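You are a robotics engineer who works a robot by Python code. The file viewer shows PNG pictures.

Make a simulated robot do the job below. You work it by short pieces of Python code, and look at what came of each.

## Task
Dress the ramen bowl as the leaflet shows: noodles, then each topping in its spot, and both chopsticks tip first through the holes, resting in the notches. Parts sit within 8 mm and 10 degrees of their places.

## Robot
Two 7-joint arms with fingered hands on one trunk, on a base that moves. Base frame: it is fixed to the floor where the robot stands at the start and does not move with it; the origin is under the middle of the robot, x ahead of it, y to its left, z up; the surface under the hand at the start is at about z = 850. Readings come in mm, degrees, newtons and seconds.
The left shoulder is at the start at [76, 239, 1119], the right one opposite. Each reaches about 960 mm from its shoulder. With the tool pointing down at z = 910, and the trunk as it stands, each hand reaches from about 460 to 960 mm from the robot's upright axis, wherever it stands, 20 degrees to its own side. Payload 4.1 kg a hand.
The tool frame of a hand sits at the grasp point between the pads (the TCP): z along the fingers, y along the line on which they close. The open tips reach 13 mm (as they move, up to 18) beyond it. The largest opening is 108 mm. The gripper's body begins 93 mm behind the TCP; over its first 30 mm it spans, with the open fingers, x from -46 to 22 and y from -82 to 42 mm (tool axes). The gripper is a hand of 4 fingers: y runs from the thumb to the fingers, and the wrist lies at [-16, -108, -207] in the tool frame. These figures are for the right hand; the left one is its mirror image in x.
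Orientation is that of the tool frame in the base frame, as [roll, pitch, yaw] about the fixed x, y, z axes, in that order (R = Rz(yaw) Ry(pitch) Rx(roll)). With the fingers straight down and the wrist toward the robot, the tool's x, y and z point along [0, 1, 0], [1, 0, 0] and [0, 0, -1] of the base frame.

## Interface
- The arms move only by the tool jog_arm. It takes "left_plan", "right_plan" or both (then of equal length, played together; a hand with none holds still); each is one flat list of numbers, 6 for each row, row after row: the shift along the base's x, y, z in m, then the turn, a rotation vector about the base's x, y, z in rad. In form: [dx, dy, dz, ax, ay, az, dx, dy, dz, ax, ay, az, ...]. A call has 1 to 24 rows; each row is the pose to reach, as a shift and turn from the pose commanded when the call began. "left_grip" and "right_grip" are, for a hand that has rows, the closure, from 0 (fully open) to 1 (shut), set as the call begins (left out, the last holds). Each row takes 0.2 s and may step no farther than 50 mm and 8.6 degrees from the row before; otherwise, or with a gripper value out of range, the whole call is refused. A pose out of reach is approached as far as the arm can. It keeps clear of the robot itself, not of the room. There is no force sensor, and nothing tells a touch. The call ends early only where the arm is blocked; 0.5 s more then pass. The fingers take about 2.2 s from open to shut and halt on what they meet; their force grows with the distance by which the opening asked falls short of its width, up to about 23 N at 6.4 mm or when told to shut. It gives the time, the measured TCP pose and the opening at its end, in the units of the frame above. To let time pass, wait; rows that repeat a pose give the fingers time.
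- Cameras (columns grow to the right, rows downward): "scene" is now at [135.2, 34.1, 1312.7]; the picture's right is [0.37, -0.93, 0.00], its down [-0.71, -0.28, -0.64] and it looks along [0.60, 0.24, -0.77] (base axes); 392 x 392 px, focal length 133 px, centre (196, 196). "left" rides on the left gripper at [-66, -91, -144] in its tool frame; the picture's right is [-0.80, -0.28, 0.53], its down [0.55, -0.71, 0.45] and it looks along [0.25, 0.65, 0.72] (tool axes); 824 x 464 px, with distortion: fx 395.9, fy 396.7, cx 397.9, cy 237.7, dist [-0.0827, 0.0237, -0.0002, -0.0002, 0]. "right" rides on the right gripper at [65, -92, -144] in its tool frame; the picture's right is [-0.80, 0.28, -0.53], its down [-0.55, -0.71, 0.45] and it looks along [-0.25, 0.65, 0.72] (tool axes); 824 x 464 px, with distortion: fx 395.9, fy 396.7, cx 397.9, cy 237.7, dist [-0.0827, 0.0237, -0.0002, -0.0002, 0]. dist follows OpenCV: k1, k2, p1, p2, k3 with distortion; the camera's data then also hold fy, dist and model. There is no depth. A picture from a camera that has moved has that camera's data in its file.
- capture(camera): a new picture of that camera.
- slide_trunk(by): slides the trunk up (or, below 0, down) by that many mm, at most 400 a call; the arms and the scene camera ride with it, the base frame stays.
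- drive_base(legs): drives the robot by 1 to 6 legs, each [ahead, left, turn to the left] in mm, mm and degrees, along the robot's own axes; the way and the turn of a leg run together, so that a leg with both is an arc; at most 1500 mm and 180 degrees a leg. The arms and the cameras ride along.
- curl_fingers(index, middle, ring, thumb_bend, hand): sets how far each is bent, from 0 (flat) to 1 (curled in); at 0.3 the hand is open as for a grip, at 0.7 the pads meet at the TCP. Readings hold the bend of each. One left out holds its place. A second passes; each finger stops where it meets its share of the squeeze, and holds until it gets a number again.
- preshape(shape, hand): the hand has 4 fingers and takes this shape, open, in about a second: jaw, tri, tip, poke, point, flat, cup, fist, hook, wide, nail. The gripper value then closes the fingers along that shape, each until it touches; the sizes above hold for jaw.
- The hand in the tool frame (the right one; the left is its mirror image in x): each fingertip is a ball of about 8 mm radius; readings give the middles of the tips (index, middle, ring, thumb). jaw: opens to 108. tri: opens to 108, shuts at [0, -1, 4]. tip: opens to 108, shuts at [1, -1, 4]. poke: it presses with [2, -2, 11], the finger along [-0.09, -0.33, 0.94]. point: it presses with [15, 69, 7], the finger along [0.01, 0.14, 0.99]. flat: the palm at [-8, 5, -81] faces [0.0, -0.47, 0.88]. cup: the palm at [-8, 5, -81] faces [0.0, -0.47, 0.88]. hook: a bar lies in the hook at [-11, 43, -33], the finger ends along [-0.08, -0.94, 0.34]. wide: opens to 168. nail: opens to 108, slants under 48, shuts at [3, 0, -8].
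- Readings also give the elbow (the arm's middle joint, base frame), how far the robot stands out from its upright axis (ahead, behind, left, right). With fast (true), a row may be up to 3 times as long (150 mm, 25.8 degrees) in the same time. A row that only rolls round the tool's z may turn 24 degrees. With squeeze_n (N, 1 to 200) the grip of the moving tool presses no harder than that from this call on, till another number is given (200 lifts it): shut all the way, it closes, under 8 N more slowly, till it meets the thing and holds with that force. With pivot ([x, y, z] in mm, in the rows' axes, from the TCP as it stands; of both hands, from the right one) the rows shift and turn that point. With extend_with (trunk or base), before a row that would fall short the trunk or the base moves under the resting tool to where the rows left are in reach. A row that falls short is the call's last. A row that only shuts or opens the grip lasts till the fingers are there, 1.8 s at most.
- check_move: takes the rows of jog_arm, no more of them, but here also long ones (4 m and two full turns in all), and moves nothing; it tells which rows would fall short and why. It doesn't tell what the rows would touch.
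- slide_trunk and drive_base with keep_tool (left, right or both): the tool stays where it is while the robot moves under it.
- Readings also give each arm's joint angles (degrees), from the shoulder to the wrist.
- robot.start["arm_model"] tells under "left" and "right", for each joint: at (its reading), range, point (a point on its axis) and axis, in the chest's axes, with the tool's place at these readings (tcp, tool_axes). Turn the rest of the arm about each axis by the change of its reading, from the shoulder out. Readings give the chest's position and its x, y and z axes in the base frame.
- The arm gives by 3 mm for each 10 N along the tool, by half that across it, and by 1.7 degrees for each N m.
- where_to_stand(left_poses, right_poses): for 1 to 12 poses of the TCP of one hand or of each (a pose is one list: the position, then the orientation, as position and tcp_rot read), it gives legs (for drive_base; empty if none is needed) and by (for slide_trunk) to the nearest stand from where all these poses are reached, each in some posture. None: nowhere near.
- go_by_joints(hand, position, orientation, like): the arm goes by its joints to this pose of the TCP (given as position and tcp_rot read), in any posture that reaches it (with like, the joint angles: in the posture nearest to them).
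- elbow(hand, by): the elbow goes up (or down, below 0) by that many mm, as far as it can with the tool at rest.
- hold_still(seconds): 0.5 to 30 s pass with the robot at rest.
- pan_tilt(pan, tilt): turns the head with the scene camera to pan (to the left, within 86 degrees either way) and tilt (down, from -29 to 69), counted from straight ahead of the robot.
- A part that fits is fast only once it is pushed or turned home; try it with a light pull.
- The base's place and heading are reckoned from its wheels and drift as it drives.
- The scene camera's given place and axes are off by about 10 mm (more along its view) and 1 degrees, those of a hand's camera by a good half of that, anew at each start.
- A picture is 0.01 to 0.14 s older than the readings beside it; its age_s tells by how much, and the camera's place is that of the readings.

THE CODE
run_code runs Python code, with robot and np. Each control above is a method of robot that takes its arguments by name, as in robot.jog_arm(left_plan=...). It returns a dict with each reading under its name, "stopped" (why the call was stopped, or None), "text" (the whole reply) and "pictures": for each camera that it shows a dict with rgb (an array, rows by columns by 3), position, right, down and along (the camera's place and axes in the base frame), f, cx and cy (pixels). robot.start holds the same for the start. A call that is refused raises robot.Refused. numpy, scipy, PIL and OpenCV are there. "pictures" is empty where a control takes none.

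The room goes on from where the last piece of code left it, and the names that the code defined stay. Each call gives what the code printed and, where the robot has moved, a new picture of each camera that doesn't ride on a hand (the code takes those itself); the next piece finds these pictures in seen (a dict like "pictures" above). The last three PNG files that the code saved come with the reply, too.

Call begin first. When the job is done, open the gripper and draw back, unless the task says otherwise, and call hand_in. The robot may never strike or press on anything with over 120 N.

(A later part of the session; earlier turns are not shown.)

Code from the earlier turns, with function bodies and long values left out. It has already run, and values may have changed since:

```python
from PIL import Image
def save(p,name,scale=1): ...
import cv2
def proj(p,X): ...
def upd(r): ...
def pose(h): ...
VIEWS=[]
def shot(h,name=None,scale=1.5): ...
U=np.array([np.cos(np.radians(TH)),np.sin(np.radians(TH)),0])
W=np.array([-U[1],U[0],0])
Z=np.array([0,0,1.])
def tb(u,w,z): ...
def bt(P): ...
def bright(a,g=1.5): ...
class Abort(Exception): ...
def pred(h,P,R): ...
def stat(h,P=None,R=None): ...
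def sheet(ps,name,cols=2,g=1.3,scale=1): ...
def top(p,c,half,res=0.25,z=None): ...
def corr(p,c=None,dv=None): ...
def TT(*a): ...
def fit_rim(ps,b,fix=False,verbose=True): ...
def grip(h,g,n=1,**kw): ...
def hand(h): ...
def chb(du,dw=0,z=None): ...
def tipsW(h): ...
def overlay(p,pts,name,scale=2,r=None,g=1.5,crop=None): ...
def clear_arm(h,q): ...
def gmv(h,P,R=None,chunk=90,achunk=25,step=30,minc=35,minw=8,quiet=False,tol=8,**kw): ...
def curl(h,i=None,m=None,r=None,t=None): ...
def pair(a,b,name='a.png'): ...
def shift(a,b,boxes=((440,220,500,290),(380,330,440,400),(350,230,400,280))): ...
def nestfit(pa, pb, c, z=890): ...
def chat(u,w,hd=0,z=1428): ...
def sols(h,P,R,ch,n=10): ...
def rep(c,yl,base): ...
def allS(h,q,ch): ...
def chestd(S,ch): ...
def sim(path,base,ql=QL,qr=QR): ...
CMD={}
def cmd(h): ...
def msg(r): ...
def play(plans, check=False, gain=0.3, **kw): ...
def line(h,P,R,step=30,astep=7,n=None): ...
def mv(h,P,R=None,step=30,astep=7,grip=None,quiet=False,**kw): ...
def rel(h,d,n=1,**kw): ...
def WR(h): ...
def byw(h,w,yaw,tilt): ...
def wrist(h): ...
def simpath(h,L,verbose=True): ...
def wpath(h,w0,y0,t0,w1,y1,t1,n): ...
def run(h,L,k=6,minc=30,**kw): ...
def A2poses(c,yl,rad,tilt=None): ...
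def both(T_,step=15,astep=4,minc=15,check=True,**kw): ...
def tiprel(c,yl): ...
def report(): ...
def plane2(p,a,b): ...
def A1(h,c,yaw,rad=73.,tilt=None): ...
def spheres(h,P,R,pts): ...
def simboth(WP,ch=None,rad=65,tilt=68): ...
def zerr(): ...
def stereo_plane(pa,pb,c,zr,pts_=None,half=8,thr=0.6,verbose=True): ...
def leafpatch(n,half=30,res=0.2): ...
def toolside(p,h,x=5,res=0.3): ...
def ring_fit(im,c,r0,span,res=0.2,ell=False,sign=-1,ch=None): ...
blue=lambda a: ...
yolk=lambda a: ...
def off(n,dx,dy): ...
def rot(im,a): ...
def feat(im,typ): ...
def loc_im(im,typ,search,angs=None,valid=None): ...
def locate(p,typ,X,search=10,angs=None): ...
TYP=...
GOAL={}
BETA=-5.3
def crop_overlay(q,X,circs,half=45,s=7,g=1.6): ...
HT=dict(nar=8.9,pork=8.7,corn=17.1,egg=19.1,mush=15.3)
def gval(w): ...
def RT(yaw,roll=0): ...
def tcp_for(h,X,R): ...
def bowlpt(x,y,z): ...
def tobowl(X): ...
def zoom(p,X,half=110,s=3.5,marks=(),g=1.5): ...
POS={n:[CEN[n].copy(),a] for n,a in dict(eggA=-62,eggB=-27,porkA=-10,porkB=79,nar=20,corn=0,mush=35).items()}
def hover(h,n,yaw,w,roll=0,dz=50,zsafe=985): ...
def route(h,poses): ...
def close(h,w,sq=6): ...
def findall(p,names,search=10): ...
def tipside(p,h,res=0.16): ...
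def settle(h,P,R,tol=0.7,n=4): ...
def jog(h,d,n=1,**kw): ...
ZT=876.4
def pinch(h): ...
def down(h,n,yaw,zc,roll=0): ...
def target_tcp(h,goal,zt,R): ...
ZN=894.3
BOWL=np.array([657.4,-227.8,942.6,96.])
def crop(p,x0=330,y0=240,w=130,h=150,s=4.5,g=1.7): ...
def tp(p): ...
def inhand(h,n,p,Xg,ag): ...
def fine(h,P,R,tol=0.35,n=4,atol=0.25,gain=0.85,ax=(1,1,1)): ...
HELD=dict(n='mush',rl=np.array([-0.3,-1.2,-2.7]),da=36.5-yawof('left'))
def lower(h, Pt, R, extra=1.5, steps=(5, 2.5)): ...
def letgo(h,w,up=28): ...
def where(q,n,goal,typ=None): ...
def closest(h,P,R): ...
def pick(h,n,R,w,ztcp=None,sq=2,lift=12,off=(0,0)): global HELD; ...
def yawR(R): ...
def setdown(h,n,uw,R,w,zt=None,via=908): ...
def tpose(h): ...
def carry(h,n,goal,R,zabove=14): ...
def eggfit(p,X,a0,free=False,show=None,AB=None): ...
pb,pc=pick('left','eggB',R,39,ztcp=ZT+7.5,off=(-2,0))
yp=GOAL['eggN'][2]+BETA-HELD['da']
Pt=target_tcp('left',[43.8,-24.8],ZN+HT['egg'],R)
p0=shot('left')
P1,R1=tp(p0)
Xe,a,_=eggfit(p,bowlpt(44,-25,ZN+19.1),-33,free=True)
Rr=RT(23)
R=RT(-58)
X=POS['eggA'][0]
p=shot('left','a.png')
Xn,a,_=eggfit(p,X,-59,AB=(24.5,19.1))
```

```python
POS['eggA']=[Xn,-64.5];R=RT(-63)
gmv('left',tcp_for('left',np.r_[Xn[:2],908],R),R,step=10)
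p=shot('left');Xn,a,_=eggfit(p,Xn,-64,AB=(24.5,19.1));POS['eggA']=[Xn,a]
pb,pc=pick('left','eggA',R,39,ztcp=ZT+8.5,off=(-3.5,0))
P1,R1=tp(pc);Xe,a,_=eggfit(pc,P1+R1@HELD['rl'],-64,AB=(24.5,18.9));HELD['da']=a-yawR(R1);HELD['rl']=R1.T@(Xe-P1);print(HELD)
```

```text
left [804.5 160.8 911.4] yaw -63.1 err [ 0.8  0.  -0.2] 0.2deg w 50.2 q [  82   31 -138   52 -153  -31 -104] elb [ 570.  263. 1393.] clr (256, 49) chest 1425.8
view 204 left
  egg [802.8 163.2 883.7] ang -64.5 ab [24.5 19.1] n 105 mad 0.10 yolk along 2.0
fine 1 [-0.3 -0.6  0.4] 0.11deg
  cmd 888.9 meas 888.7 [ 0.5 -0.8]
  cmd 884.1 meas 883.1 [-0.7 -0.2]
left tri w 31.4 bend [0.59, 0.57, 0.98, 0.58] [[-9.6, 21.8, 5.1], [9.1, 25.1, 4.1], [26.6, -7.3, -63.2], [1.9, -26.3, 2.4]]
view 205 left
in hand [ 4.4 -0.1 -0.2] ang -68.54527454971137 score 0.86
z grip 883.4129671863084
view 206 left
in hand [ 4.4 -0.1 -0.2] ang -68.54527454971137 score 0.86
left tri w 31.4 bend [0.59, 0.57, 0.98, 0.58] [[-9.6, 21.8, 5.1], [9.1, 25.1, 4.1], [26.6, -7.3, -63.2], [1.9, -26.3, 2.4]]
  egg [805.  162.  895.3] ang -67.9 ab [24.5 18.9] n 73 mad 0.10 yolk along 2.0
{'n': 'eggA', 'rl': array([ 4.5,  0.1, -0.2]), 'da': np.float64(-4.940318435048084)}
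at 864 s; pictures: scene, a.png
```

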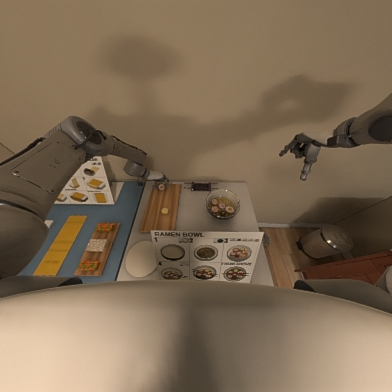

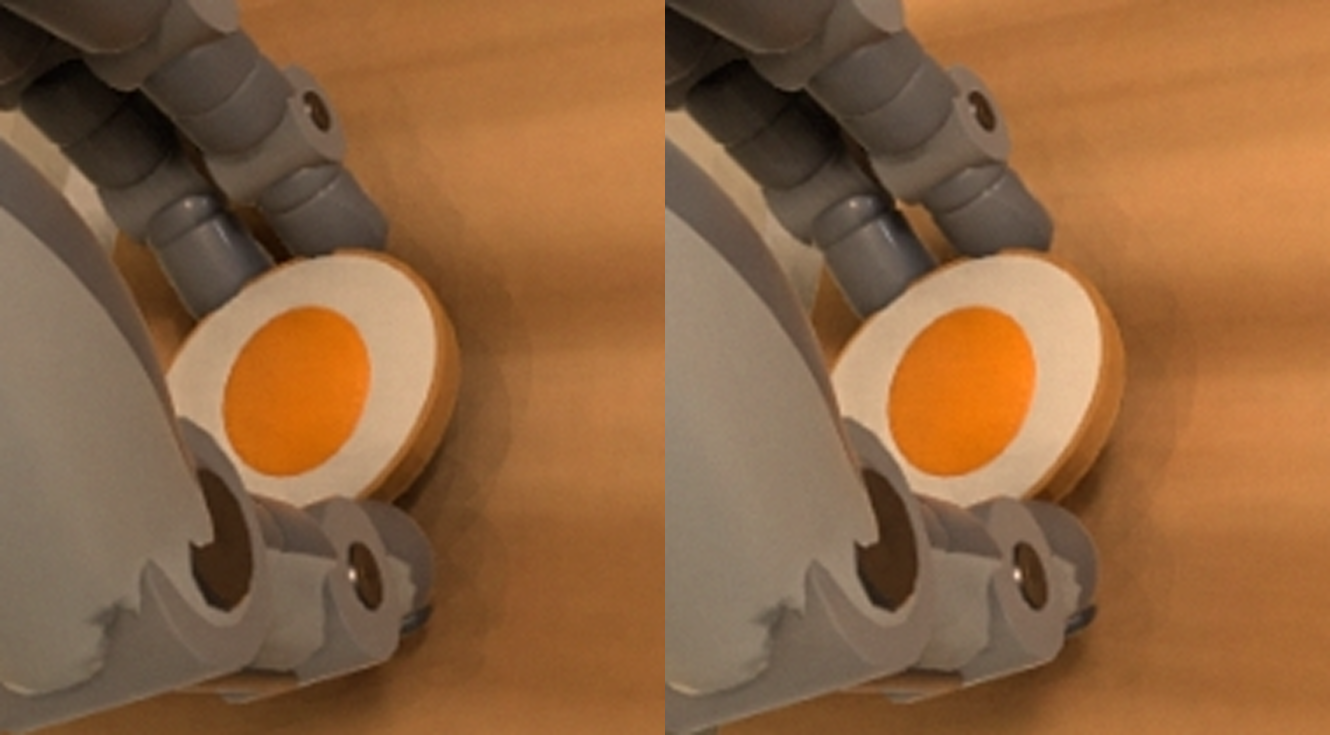

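```python
yp=GOAL['eggF'][2]+BETA-HELD['da']-1;R=RT(yp);print(yp)
G=[43.8,24.3]
print(pred('left',target_tcp('left',G,ZN+19.1,R),R))
Pt=carry('left','eggF',G,R,zabove=22)
p=VIEWS[-1];P1,R1=tp(p);Xe,a,_=eggfit(p,P1+R1@HELD['rl'],22,AB=(24.5,18.9));print(tobowl(Xe),a-BETA)
print([tobowl(t) for t in tipsW('left')[[0,1,3]]])
```

```text
26.640318435048084
(array([  74.8,  -17.5,  -92.7,   34.4, -134.2,   74.7,  -71.8]), np.float64(0.035559531387104146), (75, 178))
left [ 678.5 -277.8  978.7] yaw 26.5 err [-1.1 -0.1  0.7] 0.3deg w 31.4 q [  79  -11  -87   48 -135   84  -70] elb [ 518.   -8. 1323.] clr (89, 180) chest 1426.0
view 207 left
in hand [ 4.9 -0.1 -0.2] ang 22.69999999999999 score 0.79
fine 2 [-0.1  0.3  0.6] 0.34deg
view 208 left
in hand [ 4.8  0.2 -0.2] ang 22.69999999999999 score 0.81
left [ 679.8 -277.8  938.7] yaw 26.9  w 31.4 q [  76  -14  -89   42 -137   79  -70] elb [ 501.  -20. 1302.] clr (80, 179) chest 1426.0
[43.5 24.4] 27.99999999999999
  egg [ 677.6 -273.4  941.1] ang 26.2 ab [24.5 18.9] n 71 mad 0.10 yolk along 2.3
[43.5 24.3] 31.46868969136758
[array([44.3, 50.5]), array([26.7, 43.3]), array([60.2,  3.7])]
at 877 s; pictures: scene, a.png
```

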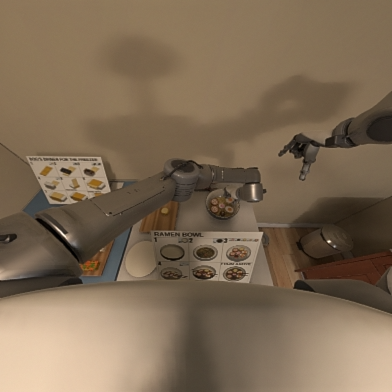

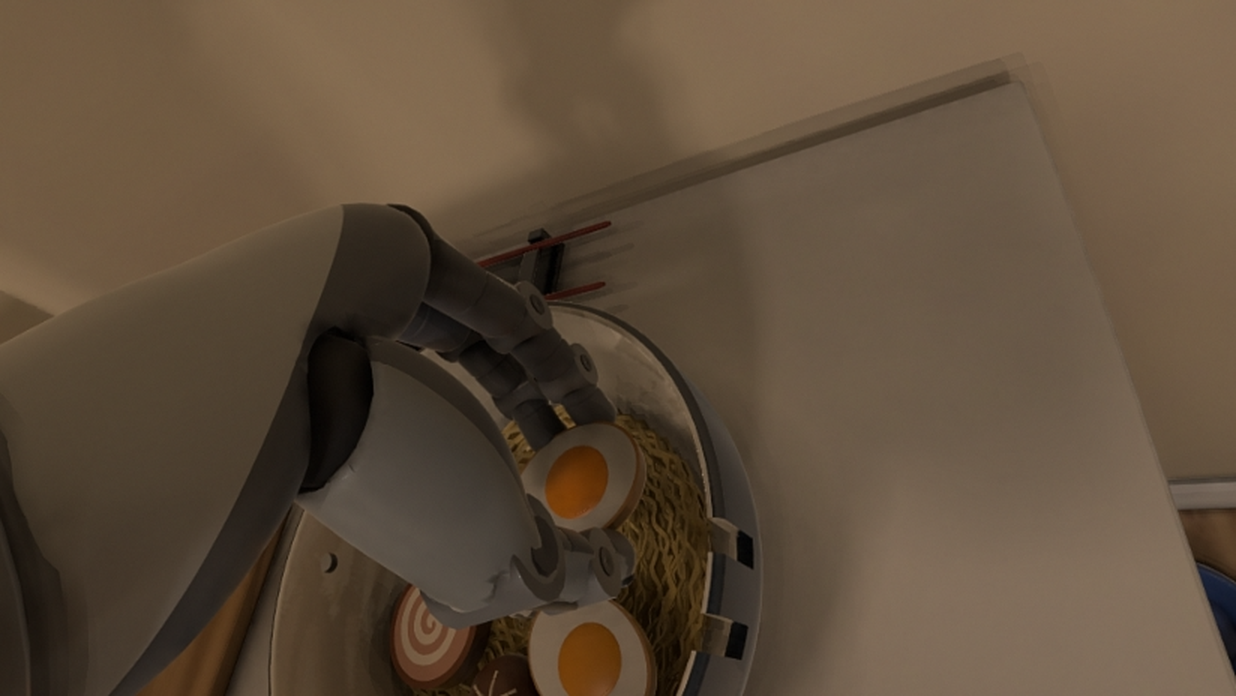

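```python
R=RT(yp-0.5);Pt=target_tcp('left',G,ZN+HT['egg'],R)
mv('left',Pt+Z*15,R,step=5,quiet=True)
lower('left',Pt,R,extra=0.5,steps=(8,3))
p0=shot('left');P1,R1=tp(p0);Xe,a,_=eggfit(p0,P1+R1@HELD['rl'],23,AB=(24.5,18.9));print(tobowl(Xe),a-BETA)
letgo('left',41)
gmv('left',np.r_[pose('left')[0][:2]+W[:2]*10,970],R,step=15,minc=25)
gmv('left',tb(665,-170,990),RT(-25),achunk=15,minc=25)
p=shot('left')
for n in ('eggF','eggN','porkF','porkN','nar','mush'):where(p,n,GOAL[n])
for n in ('eggF','eggN'):
    Xe,a,_=eggfit(p,bowlpt(*GOAL[n][:2],ZN+19.1),GOAL[n][2]+BETA,free=True);print(tobowl(Xe),a-BETA)
fit_rim([corr(p)],BOWL,fix=True);sheet([p0,p],'a.png')
```

```text
cmd 921.2 meas 921.4 [ 0.2 -0.4]
  cmd 916.2 meas 916.6 [-0.8 -0.6]
  cmd 912.7 meas 912.9 [1.  1.3]
view 209 left
  egg [ 678.8 -272.4  912.9] ang 25.6 ab [24.5 18.9] n 72 mad 0.09 yolk along 2.3
[42.5 25.4] 30.87198251000786
left tri w 40.2 bend [0.54, 0.55, 0.95, 0.55] [[-9.4, 28.9, 4.9], [9.7, 27.6, 4.1], [26.9, -8.0, -59.8], [1.9, -28.9, 3.4]]
left [ 680.3 -267.6  970.5] yaw 25.8 err [ 0.1 -0.9  0.5] 0.4deg w 40.2 q [  76   -9  -85   51 -139   84  -71] elb [ 519.    9. 1313.] clr (88, 178) chest 1427.6
left [ 666.  -170.7  989.6] yaw -24.8 err [ 1.  -0.7 -0.4] 0.3deg w 39.9 q [  79   20  -95   89 -140   56  -97] elb [ 577.  180. 1369.] clr (90, 180) chest 1426.6
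view 210 left
  eggF [43.  24.9] err [-0.2  2.1] ang err 3 score 0.97
  eggN [ 43.1 -25.1] err [-0.1 -2.1] ang err 3 score 0.99
  porkF [-41.8  26.3] err [-0.3  0.3] ang err -1 score 0.86
  porkN [-40.9 -25.9] err [-0.5  2.1] ang err 0 score 0.98
  nar [1.2 0.4] err [1.2 0.4] ang err -3 score 0.98
  mush [  5.1 -46.9] err [1.  1.9] ang err 2 score 0.94
  egg [ 678.5 -272.8  913.4] ang 25.5 ab [24.3 19.2] n 116 mad 0.11 yolk along 2.0
[42.9 25.1] 30.775313504309437
  egg [ 628.7 -268.3  913.4] ang -31.0 ab [24.7 19.3] n 119 mad 0.10 yolk along 2.5
[ 42.9 -24.8] -25.67667526314858
rim [657.3, -228.01, 942.6, 96.0] 55 mad 0.31
at 889 s; pictures: scene, a.png
```

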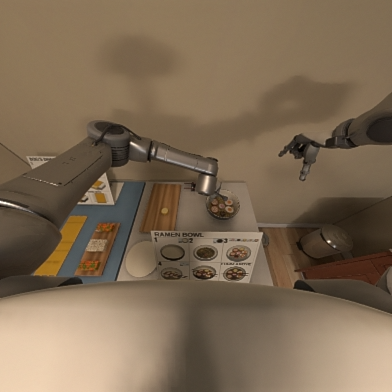

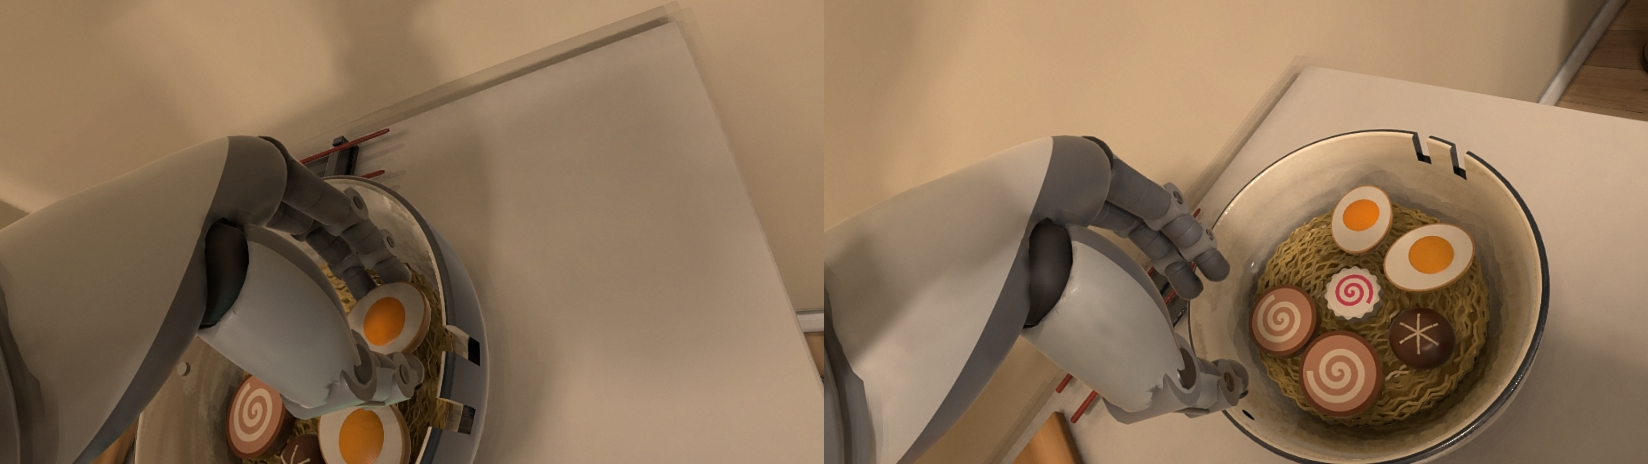

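```python
R=RT(-28,12);X=POS['corn'][0]
grip('left',gval(54),squeeze_n=200)
gmv('left',tb(680,80,985),RT(-28))
gmv('left',tcp_for('left',np.r_[X[:2],915],R),R,chunk=50,step=20,minc=25,achunk=12)
p=shot('left','a.png');Xn,a,v=locate(p,'corn',X,angs=np.array([-6,0,6]));print(bt(Xn),a,v,bt(Xn-X))
Rr=RT(-70,12);print(pred('left',bowlpt(3,49.5,916),Rr))
t=top(corr(p),Xn,30,0.1);Image.fromarray(bright(t,1.5)).save('b.png')
```

```text
left [680.3  79.6 984.2] yaw -28.0 err [ 0.3 -0.4 -0.8] 0.1deg w 52.7 q [  77   52 -104  104 -145   35 -105] elb [ 519.  382. 1422.] clr (103, 166) chest 1427.4
left [634.5 114.3 919. ] yaw -27.7 err [-0.6 -1.2  0.6] 0.3deg w 52.7 q [  66   50 -102  110 -164   53 -101] elb [ 506.  389. 1358.] clr (42, 219) chest 1427.4
view 211 left
[635.4 118.7 881.6] -1.0 0.7682130932807922 [0.6 1.5 0. ]
(array([  93.8,   -4.6, -136.5,   56. , -107.4,    1.6, -134. ]), np.float64(0.23570049254125672), (139, 165))
at 895 s; pictures: scene, a.png, b.png
```

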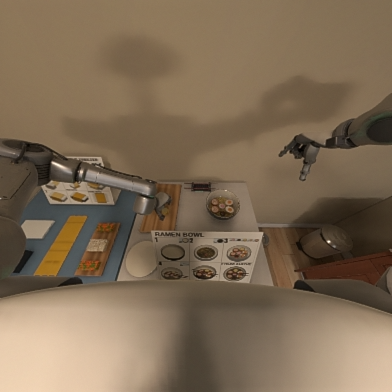

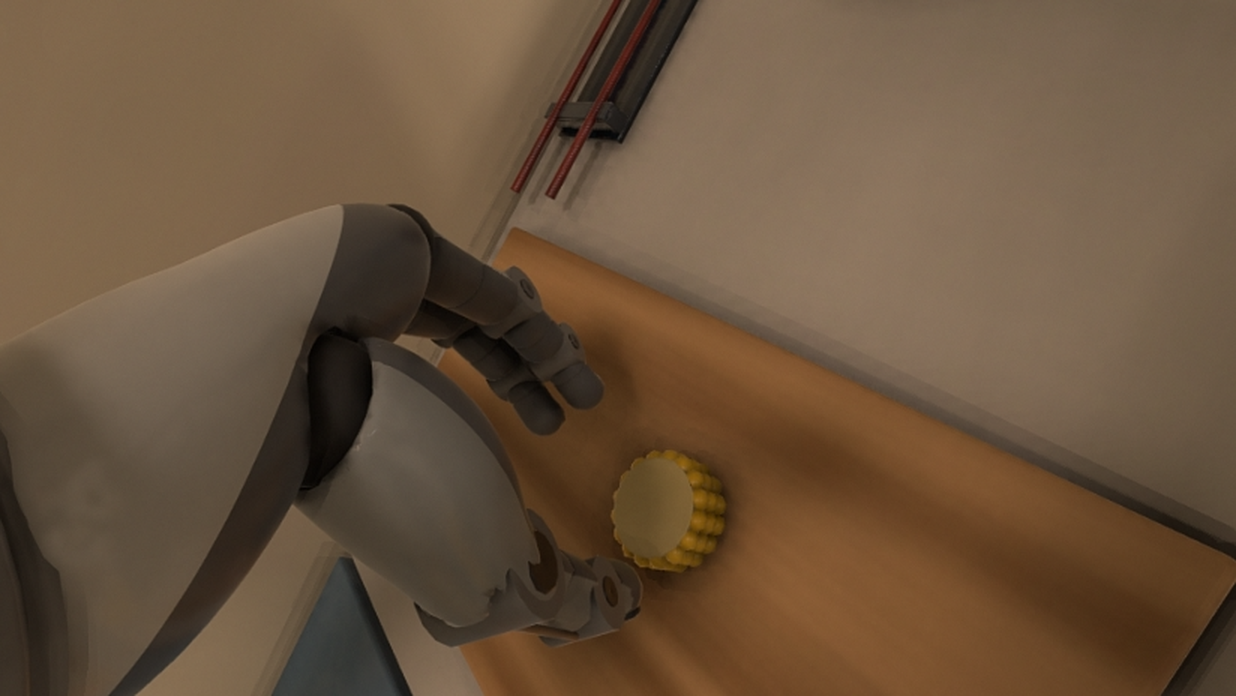

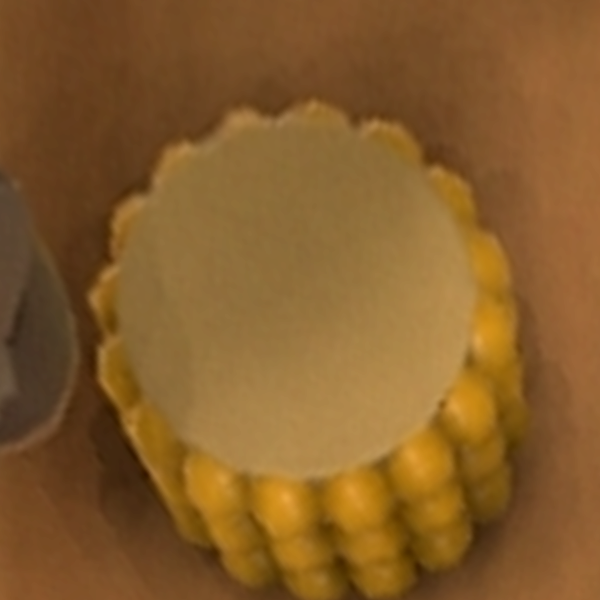

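```python
POS['corn']=[Xn+W*0.3+U*0.2,-1.0]
pb,pc=pick('left','corn',R,42,ztcp=881.2)
print(HELD)
P1,R1=tp(pc);print('tip heights over base',[round(float((P1+R1@np.array(t))[2]-(P1+R1@HELD['rl'])[2]+17.1),1) for t in np.array((tipsW('left')-pose('left')[0])@pose('left')[1])[[0,1,3]]])
```

```text
fine 0 [-0.6  0.3 -0.5] 0.14deg
  cmd 885.2 meas 886.5 [0.4 0.4]
  cmd 880.4 meas 881.6 [ 1.5 -0.4]
left tri w 37.4 bend [0.57, 0.57, 0.97, 0.56] [[-9.9, 26.4, 3.7], [9.7, 24.8, 3.9], [27.2, -8.1, -63.1], [2.6, -27.5, 2.6]]
view 212 left
in hand [0.5 1.2 0.4] ang -5.0 score 0.63
z grip 881.9106588840243
view 213 left
in hand [0.8 1.1 0.5] ang -6.0 score 0.60
left tri w 37.4 bend [0.57, 0.57, 0.97, 0.56] [[-9.9, 26.4, 3.7], [9.7, 24.8, 3.9], [27.2, -8.1, -63.1], [2.6, -27.5, 2.6]]
{'n': 'corn', 'rl': array([0.8, 1.1, 0.5]), 'da': np.float64(22.12798738249207)}
tip heights over base [11.8, 15.6, 15.3]
at 901 s; pictures: scene, a.png
```

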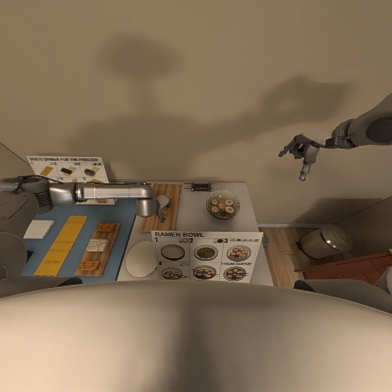

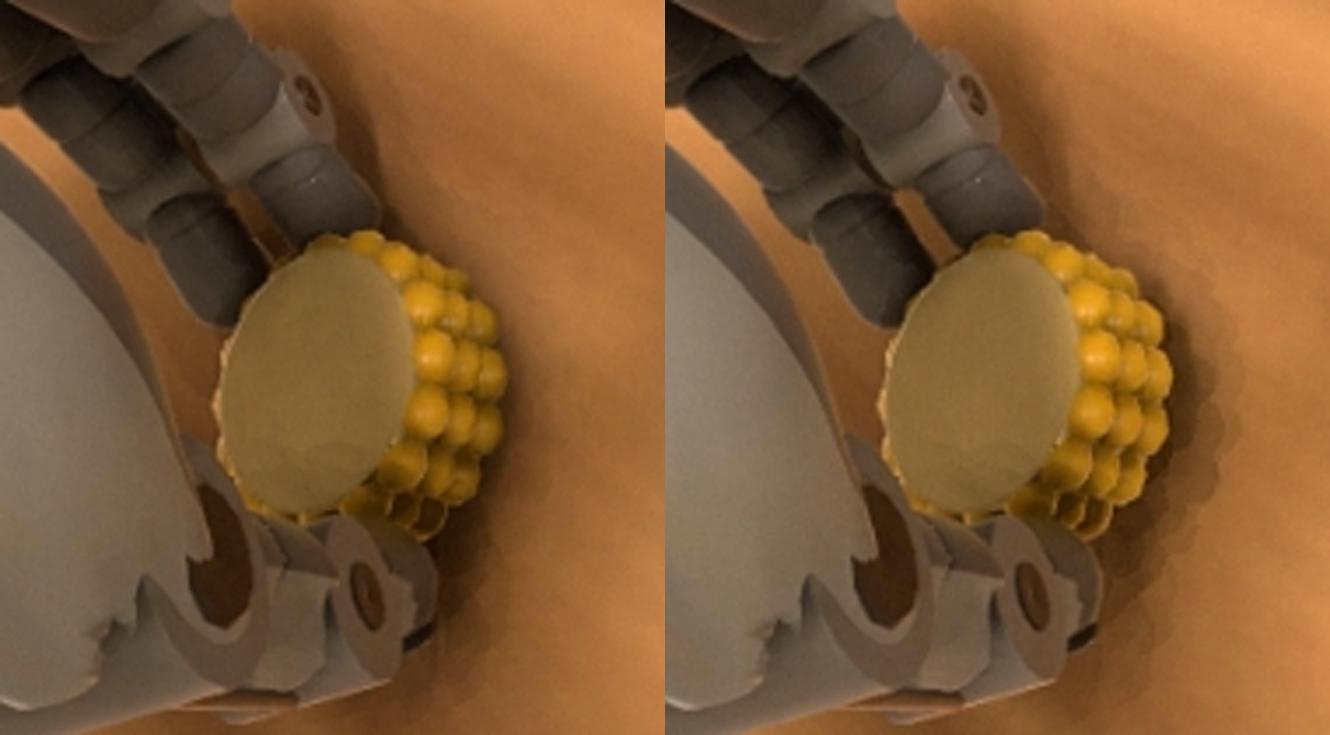

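```python
yp=-68;R=RT(yp,12);G=[2.6,49.0]
try: Pt=carry('left','corn',G,R,zabove=20)
except Abort as e: print(e)
print([tobowl(t) for t in tipsW('left')[[0,1,3]]],[t[2].round(1) for t in tipsW('left')[[0,1,3]]])
q=shot('right');sheet([zoom(q,bowlpt(0,40,920),90,4)],'b.png',cols=1,g=1)
```

```text
left [ 704.6 -236.5  976.7] yaw -67.7 err [-0.2 -2.2 -1.3] 0.1deg w 37.4 q [  92    8 -116   67 -112   17 -146] elb [ 575.   83. 1421.] clr (116, 169) chest 1426.3
view 214 left
in hand [-2.3  0.1 -0.2] ang -43.87201261750795 score 0.45
hold changed
[array([31.8, 51.9]), array([21.6, 68.3]), array([-21.6,  37.9])] [np.float64(971.0), np.float64(974.9), np.float64(974.7)]
view 215 right
at 911 s; pictures: scene, a.png, b.png
```

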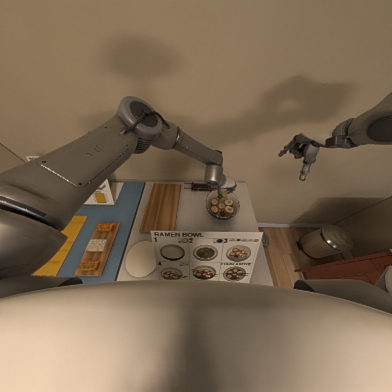

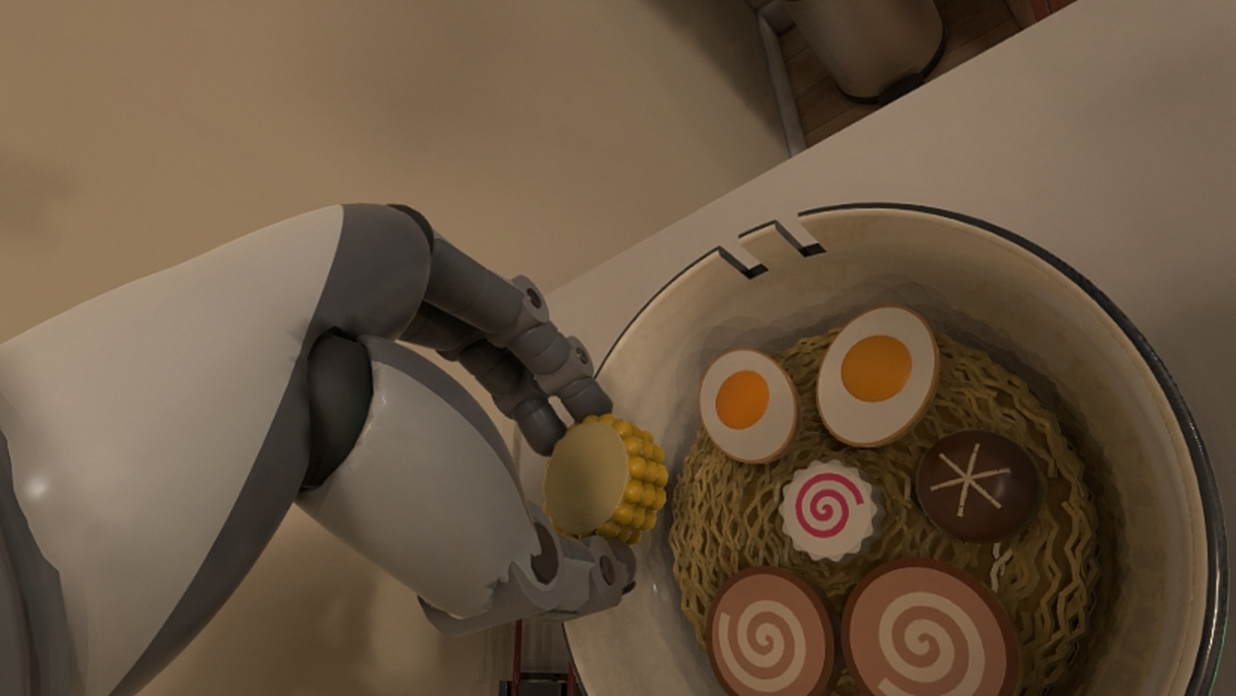

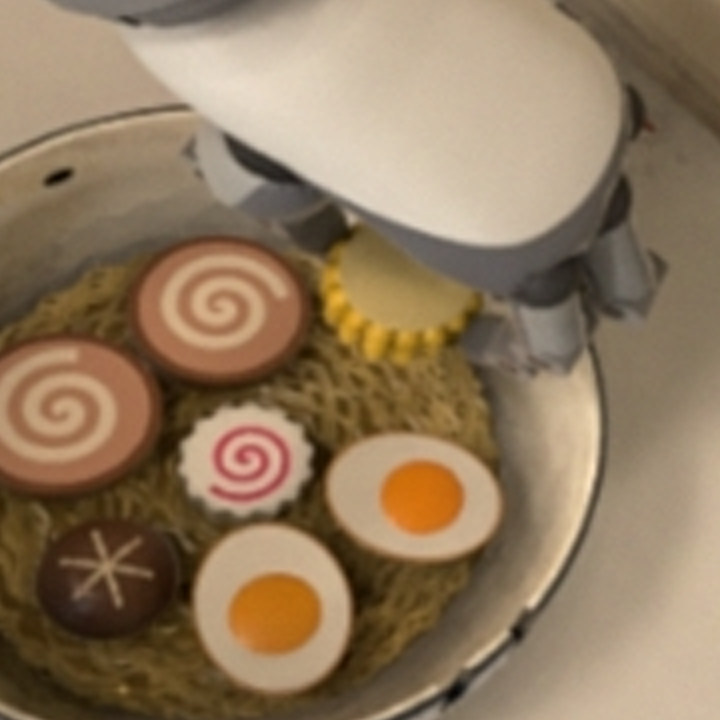

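```python
Pt=target_tcp('left',G,ZN+HT['corn'],R)
gmv('left',Pt+Z*26,R,step=10,chunk=28,minc=25,quiet=True)
fine('left',Pt+Z*20,R,tol=0.9,n=2,atol=0.5,gain=0.8)
p=shot('left');q=shot('right');stat('left')
print([tobowl(t) for t in tipsW('left')[[0,1,3]]],[t[2].round(1) for t in tipsW('left')[[0,1,3]]])
sheet([crop(pc,300,210,190,210,3.5),crop(p,300,210,190,210,3.5),cv2.resize(zoom(q,bowlpt(0,40,920),80,4),(665,735))],'a.png',cols=3,g=1)
save(p,'b.png',1.5)
```

```text
fine 1 [ 0.6 -0.5  0.8] 0.21deg
view 216 left
view 217 right
left [ 705.6 -234.3  931.6] yaw -67.7  w 37.4 q [  87    5 -118   61 -112   14 -148] elb [ 571.   73. 1381.] clr (128, 168) chest 1426.3
[array([29.6, 52.8]), array([19.4, 69.1]), array([-23.8,  38.8])] [np.float64(925.9), np.float64(929.7), np.float64(929.6)]
at 913 s; pictures: scene, a.png, b.png
```

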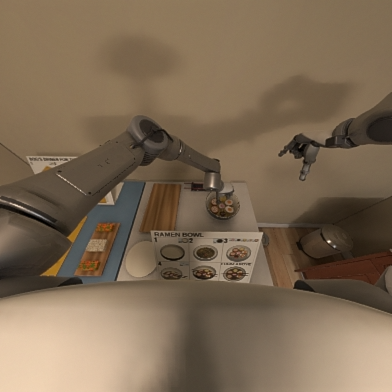

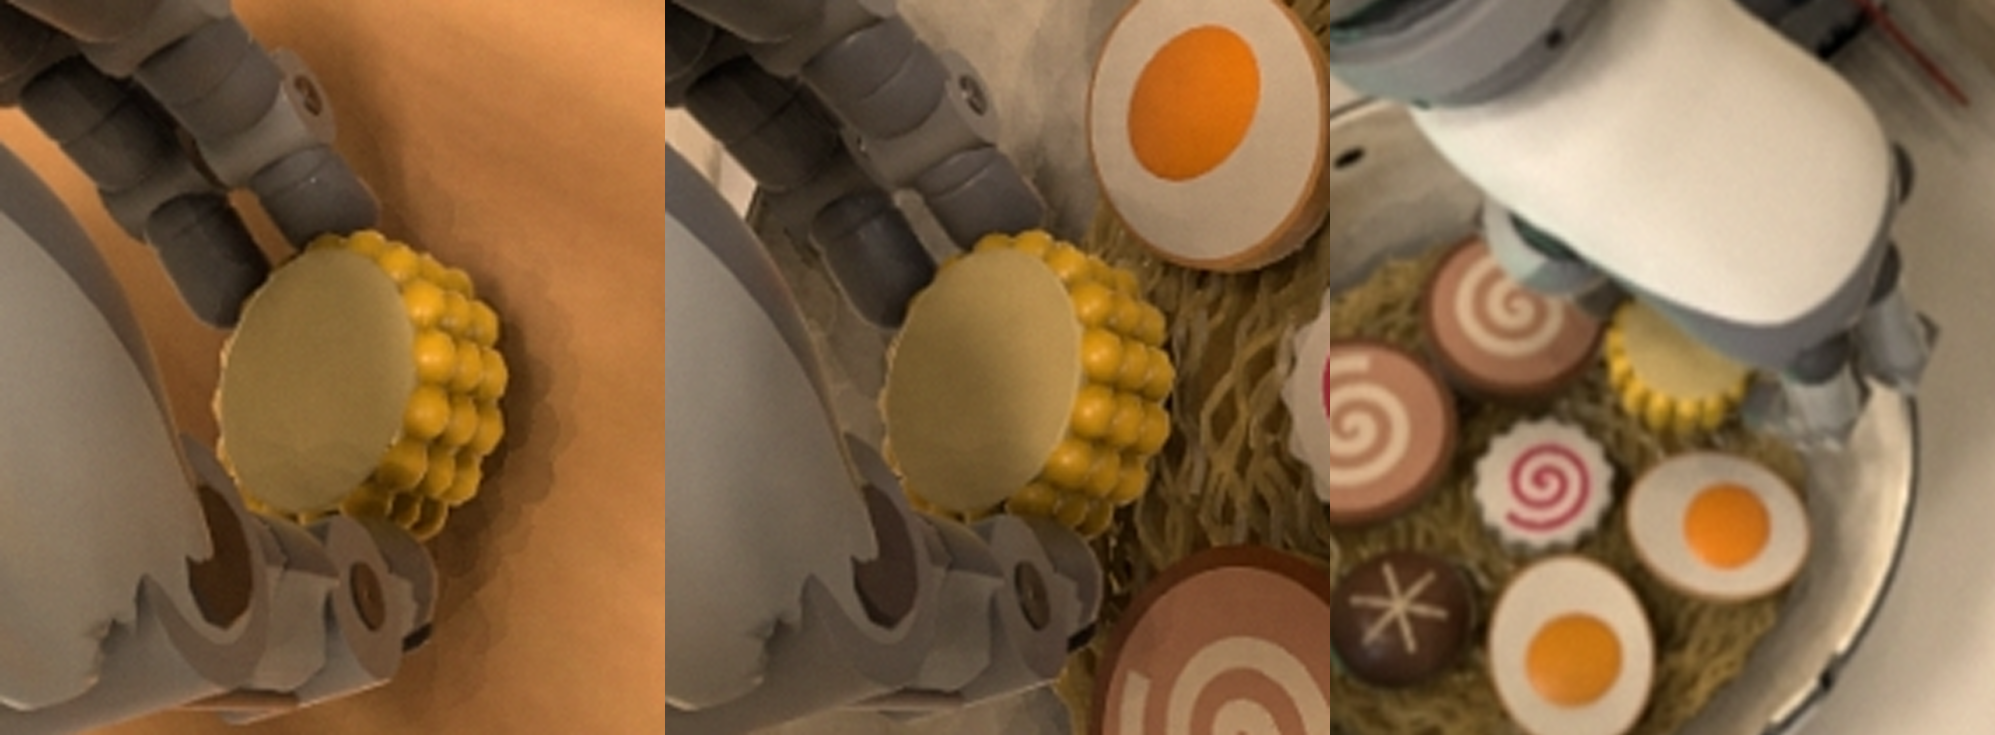

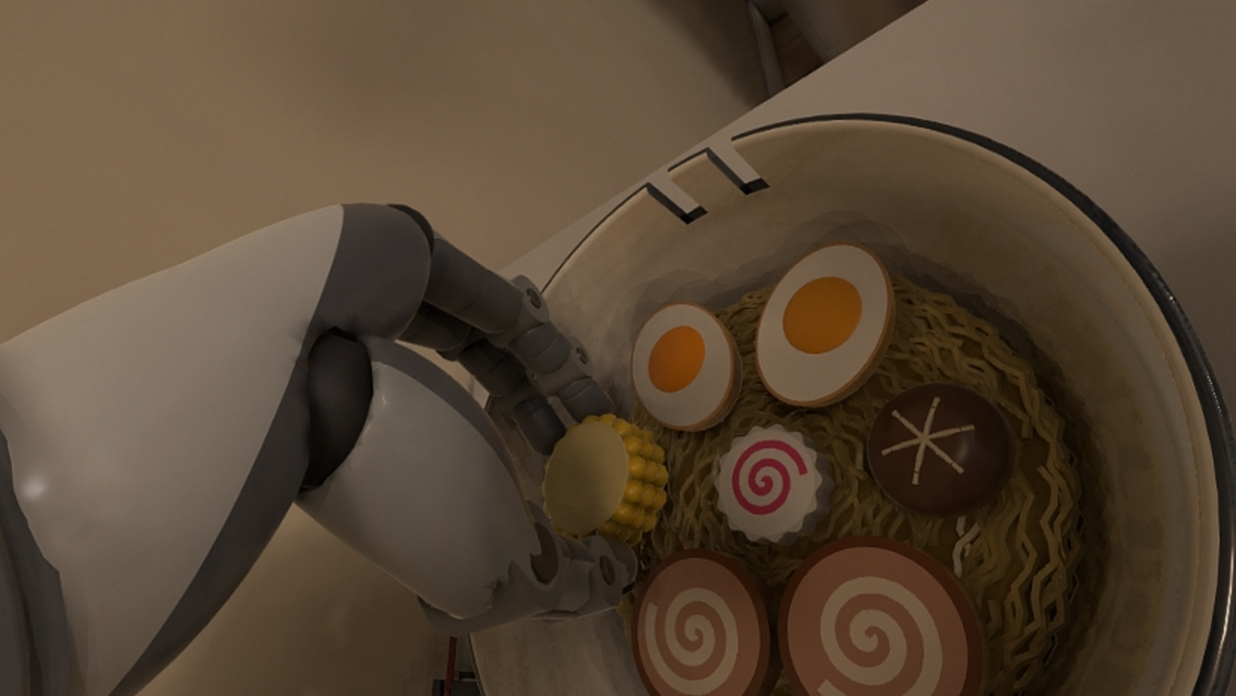

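```python
lower('left',Pt+Z*3.3+U*0.5,R,extra=0,steps=(9,4))
p0=shot('left');print([tobowl(t) for t in tipsW('left')[[0,1,3]]],[t[2].round(1) for t in tipsW('left')[[0,1,3]]])
where(p0,'eggF',GOAL['eggF']);where(p0,'porkF',GOAL['porkF'])
grip('left',gval(46),n=2);upd(robot.hold_still(seconds=0.8));hand('left')
p1=shot('left');sheet([crop(p0,280,170,260,280,3),crop(p1,280,170,260,280,3)],'a.png',g=1)
```

```text
cmd 924.0 meas 924.4 [-1.   0.2]
  cmd 919.0 meas 920.8 [ 0.1 -0.1]
  cmd 915.0 meas 917.1 [ 0.9 -0.9]
view 218 left
[array([28.6, 52. ]), array([19.6, 68.8]), array([-23.7,  39.5])] [np.float64(909.9), np.float64(913.9), np.float64(914.5)]
  eggF [45.2 26.9] err [2.  4.1] ang err 2 score 0.95
  porkF [-39.5  27.7] err [2.  1.7] ang err 6 score 0.75
left tri w 46.0 bend [0.53, 0.54, 0.97, 0.52] [[-9.7, 29.1, 3.8], [8.7, 29.4, 4.4], [27.2, -8.1, -63.1], [2.8, -32.4, 3.4]]
view 219 left
at 918 s; pictures: scene, a.png
```

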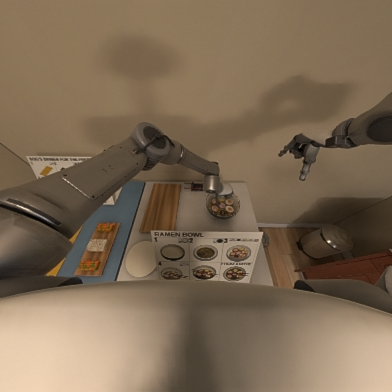

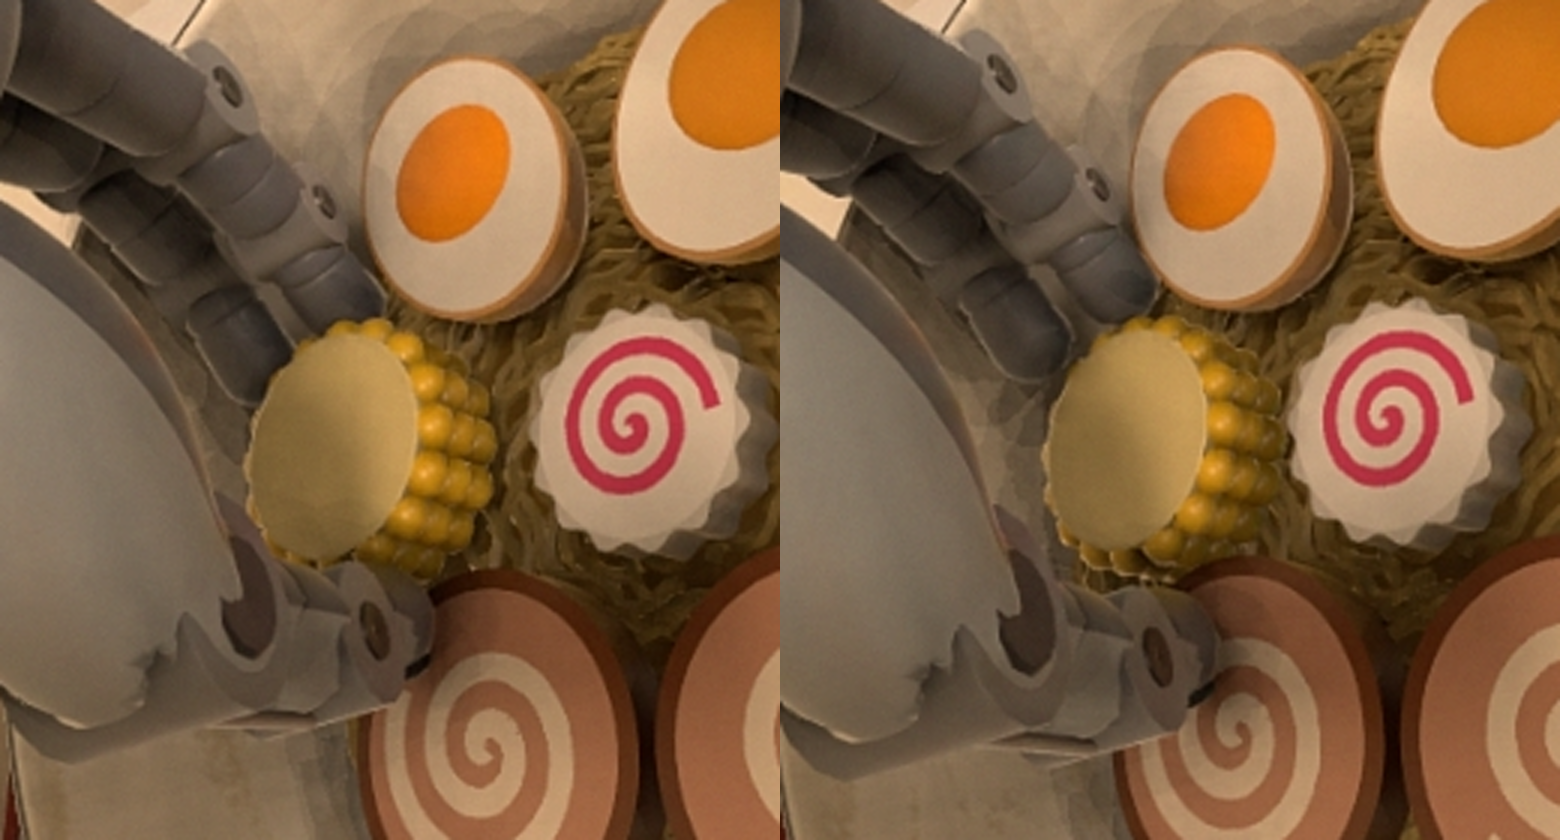

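```python
jog('left',Z*12-U*0.5,3);jog('left',Z*20-U*5,4);CMD.clear()
gmv('left',np.r_[pose('left')[0][:2]-U[:2]*15,980],R,step=15,minc=25)
p0=shot('left')
gmv('left',tb(665,-170,990),RT(-25),achunk=15,minc=25)
p=shot('left','a.png')
gmv('left',tb(665,-170,990),RT(10),achunk=15,minc=25)
p2=shot('left')
B=fit_rim([corr(x) for x in (p0,p,p2)],BOWL,fix=True);print(B)
print(fit_rim([corr(x) for x in (p0,p,p2)],BOWL,fix=False))
```

```text
left [ 684.5 -234.3  980.2] yaw -67.8 err [0.5 0.6 0.2] 0.4deg w 46.1 q [  91   10 -111   73 -122   22 -139] elb [ 576.   98. 1417.] clr (97, 188) chest 1425.4
view 220 left
left [ 666.8 -169.2  990.2] yaw -25.1 err [1.8 0.8 0.2] 0.3deg w 46.1 q [  80   20  -96   89 -140   55  -97] elb [ 576.  178. 1373.] clr (90, 180) chest 1425.6
view 221 left
left [ 665.4 -170.2  990.8] yaw 10.1 err [ 0.4 -0.2  0.8] 0.3deg w 46.1 q [  78   11  -91   83 -139   81  -72] elb [ 569.  130. 1346.] clr (77, 188) chest 1425.8
view 222 left
rim [660.2, -229.12, 942.6, 96.0] 145 mad 0.47
[ 660.2 -229.1  942.6   96. ]
rim [661.15, -229.67, 940.49, 96.79] 148 mad 0.5
[ 661.1 -229.7  940.5   96.8]
at 928 s; pictures: scene, a.png
```

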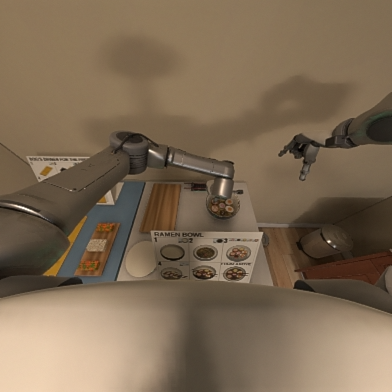

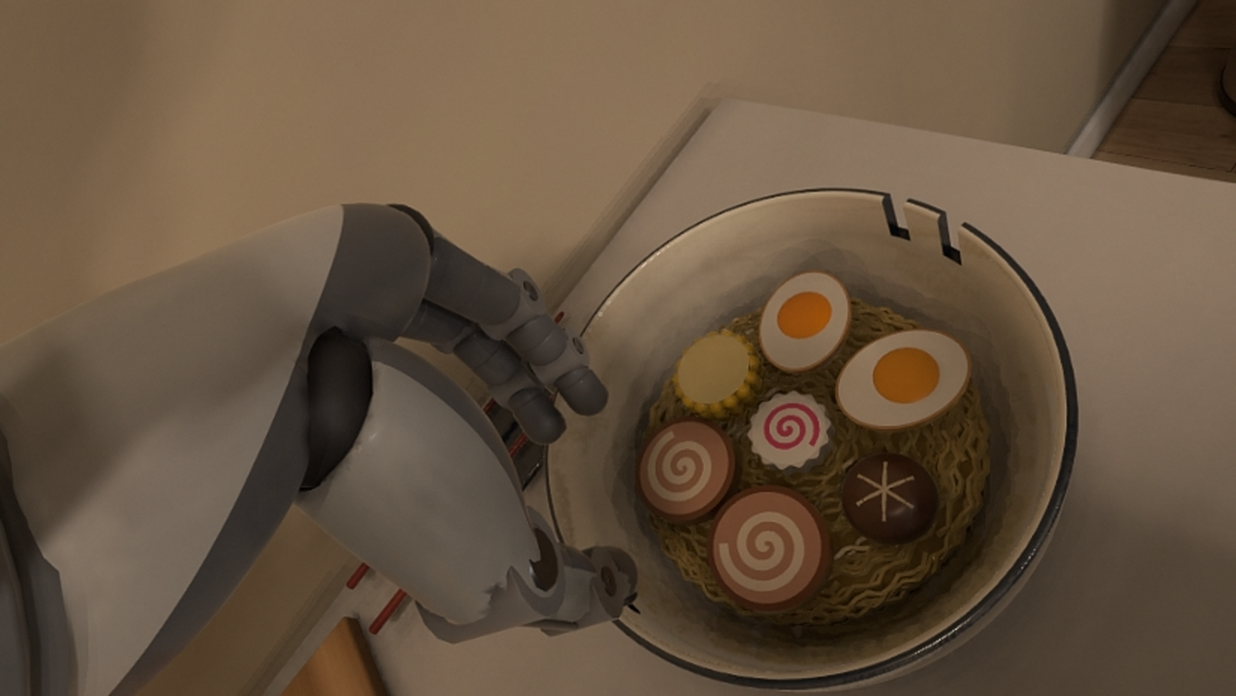

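```python
BOWL=np.array([660.2,-229.1,942.6,96.])
def unwrap(p,r,a0,a1,z0,z1,res=0.1,B=None):
    B=BOWL if B is None else B
    s=np.arange(np.radians(a0)*r,np.radians(a1)*r,res);zz=np.arange(z1,z0,-res);S,Zz=np.meshgrid(s,zz);A=S/r+np.radians(BETA)
    X=tb(B[0],B[1],0)+r*np.sin(A)[...,None]*U-r*np.cos(A)[...,None]*W+Zz[...,None]*Z
    uv=proj(corr(p),X.reshape(-1,3)).astype(np.float32)
    return cv2.remap(p['rgb'],uv[:,0].reshape(S.shape)-0.5,uv[:,1].reshape(S.shape)-0.5,cv2.INTER_CUBIC)
ims=[]
for q in (p0,p):
    im=bright(unwrap(q,94.2,-20,20,912,950),1.3).copy();c=int(np.radians(20)*94.2/0.1)
    for s in (-12,12):cv2.line(im,(c+s*10,0),(c+s*10,380),(0,255,0),1)
    for z in (942.6,920.5):cv2.line(im,(0,int((950-z)*10)),(2*c,int((950-z)*10)),(0,255,255),1)
    ims.append(im)
sheet(ims,'a.png',g=1)
for q in (p0,p,p2):
    print(q['id'])
    for n in ('corn','eggF','eggN','porkF','porkN','nar','mush'):where(q,n,GOAL[n])
```

```text
220
  corn [ 3.  46.5] err [ 1.4 -2.3] ang err 3 score 0.81
  eggF [43.8 25.9] err [0.6 3.1] ang err 1 score 0.98
  eggN [ 43.  -24.2] err [-0.2 -1.2] ang err 1 score 0.99
  porkF [-40.6  29.1] err [0.9 3.1] ang err -2 score 0.98
  porkN [-40.  -22.8] err [0.4 5.2] ang err -3 score 0.73
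  nar [1.6 2.3] err [1.6 2.3] ang err -4 score 0.98
  mush [  4.3 -44.9] err [0.2 3.9] ang err 1 score 0.93
221
  corn [ 2.  44.6] err [ 0.4 -4.2] ang err 3 score 0.71
  eggF [43.4 23.7] err [0.2 0.9] ang err 2 score 0.98
  eggN [ 42.6 -26.1] err [-0.6 -3.1] ang err 1 score 0.99
  porkF [-41.   27.3] err [0.5 1.3] ang err -2 score 0.88
  porkN [-41.3 -25.1] err [-0.9  2.9] ang err -2 score 0.98
  nar [1.2 0.4] err [1.2 0.4] ang err -4 score 0.97
  mush [  3.9 -46.7] err [-0.2  2.1] ang err 1 score 0.94
222
  corn [ 3.5 44.5] err [ 1.9 -4.3] ang err 3 score 0.90
  eggF [44.9 23.6] err [1.7 0.8] ang err 2 score 0.97
  eggN [ 43.8 -26.3] err [ 0.6 -3.3] ang err 2 score 0.98
  porkF [-39.8  26.8] err [1.7 0.8] ang err -3 score 0.94
  porkN [-39.8 -25.2] err [0.6 2.8] ang err -2 score 0.99
  nar [ 2.7 -0. ] err [ 2.7 -0. ] ang err -4 score 0.94
  mush [  5.4 -46.9] err [1.3 1.9] ang err 0 score 0.93
at 928 s; pictures: a.png
```

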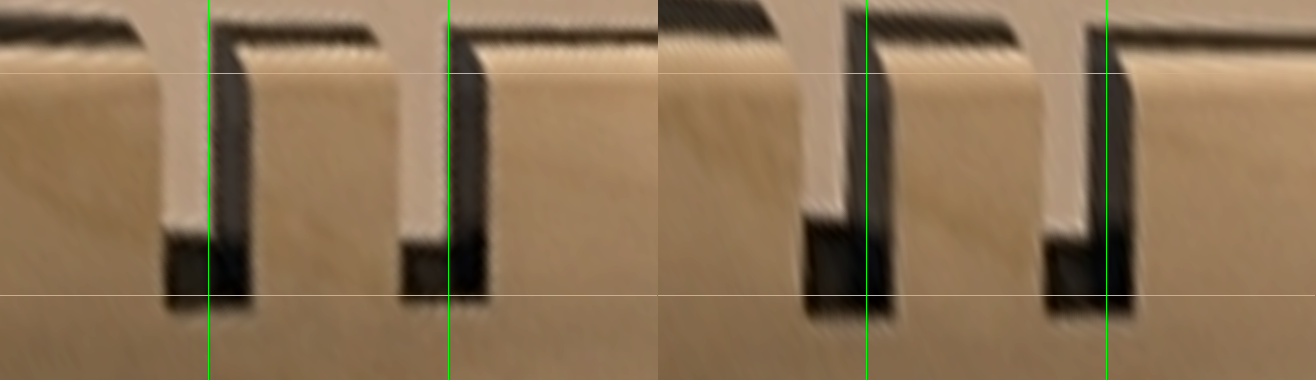

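```python
def notch_angle(q,B,r=93.0):
    im=unwrap(q,r,-22,22,916,924,B=B).astype(float).sum(-1);prof=np.percentile(im,15,axis=0);prof=(prof-prof.mean())
    s=np.arange(np.radians(-22)*r,np.radians(22)*r,0.1)[:len(prof)]
    sc=[-(prof*((np.abs(np.abs(s-d)-12)<4.4))).sum() for d in np.arange(-8,8,0.1)]
    return np.degrees((np.argmax(sc)*0.1-8)/r)
def survey(q,names=('corn','eggF','eggN','porkF','porkN','nar','mush'),beta=True,verbose=True):
    global BOWL,BETA
    B0,b0=BOWL.copy(),BETA;out={}
    try:
        BOWL=fit_rim([corr(q)],BOWL,fix=True,verbose=False)
        if beta:BETA=BETA+notch_angle(q,BOWL)
        s='view %d bowl %s beta %.1f | '%(q['id'],BOWL[:2].round(1),BETA)
        for n in names:
            g=GOAL[n];X2,a,v=locate(q,TYP[n],bowlpt(g[0],g[1],ZN+HT[TYP[n]]),angs=g[2]+BETA+np.array([-12,0,12]))
            e=tobowl(X2)-g[:2];ea=(a-BETA-g[2]+180)%360-180;out[n]=np.r_[e,ea,v]
            s+='%s (%.1f,%.1f,%.0f|%.2f) '%(n,e[0],e[1],ea,v)
        if verbose:print(s)
    finally: BOWL,BETA=B0,b0
    return out
for q in (VIEWS[210],p0,p):survey(q)
survey(p2,beta=False);
```

```text
view 210 bowl [ 657.3 -228. ] beta -5.9 | corn (-5.0,-7.4,9|0.04) eggF (-0.6,2.7,3|0.97) eggN (0.2,-1.8,3|0.99) porkF (-0.6,-0.1,1|0.86) porkN (-0.2,1.8,2|0.97) nar (0.9,0.4,-1|0.98) mush (1.3,2.2,3|0.93) 
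view 220 bowl [ 662.1 -229.7] beta -7.1 | corn (-0.7,-4.0,5|0.81) eggF (-0.6,2.3,3|0.98) eggN (0.2,-1.8,3|0.99) porkF (-0.3,-0.0,0|0.98) porkN (0.7,1.6,-4|0.73) nar (1.2,0.4,-3|0.98) mush (1.2,2.3,3|0.92) 
view 221 bowl [ 660.2 -228.9] beta -7.3 | corn (-0.7,-4.0,5|0.71) eggF (-0.3,2.7,3|0.98) eggN (0.2,-1.5,3|0.99) porkF (-0.3,-0.3,0|0.88) porkN (0.1,1.8,0|0.97) nar (1.2,0.4,-2|0.97) mush (1.5,2.3,3|0.94) 
view 222 bowl [ 659.4 -230.2] beta -5.3 | corn (0.6,-3.6,3|0.90) eggF (0.5,1.3,2|0.97) eggN (-0.3,-2.7,2|0.98) porkF (0.8,1.3,-2|0.94) porkN (-0.6,3.6,-2|0.98) nar (1.4,0.7,-4|0.95) mush (0.0,2.7,0|0.92)
at 928 s; pictures: none, as the robot has not moved
```

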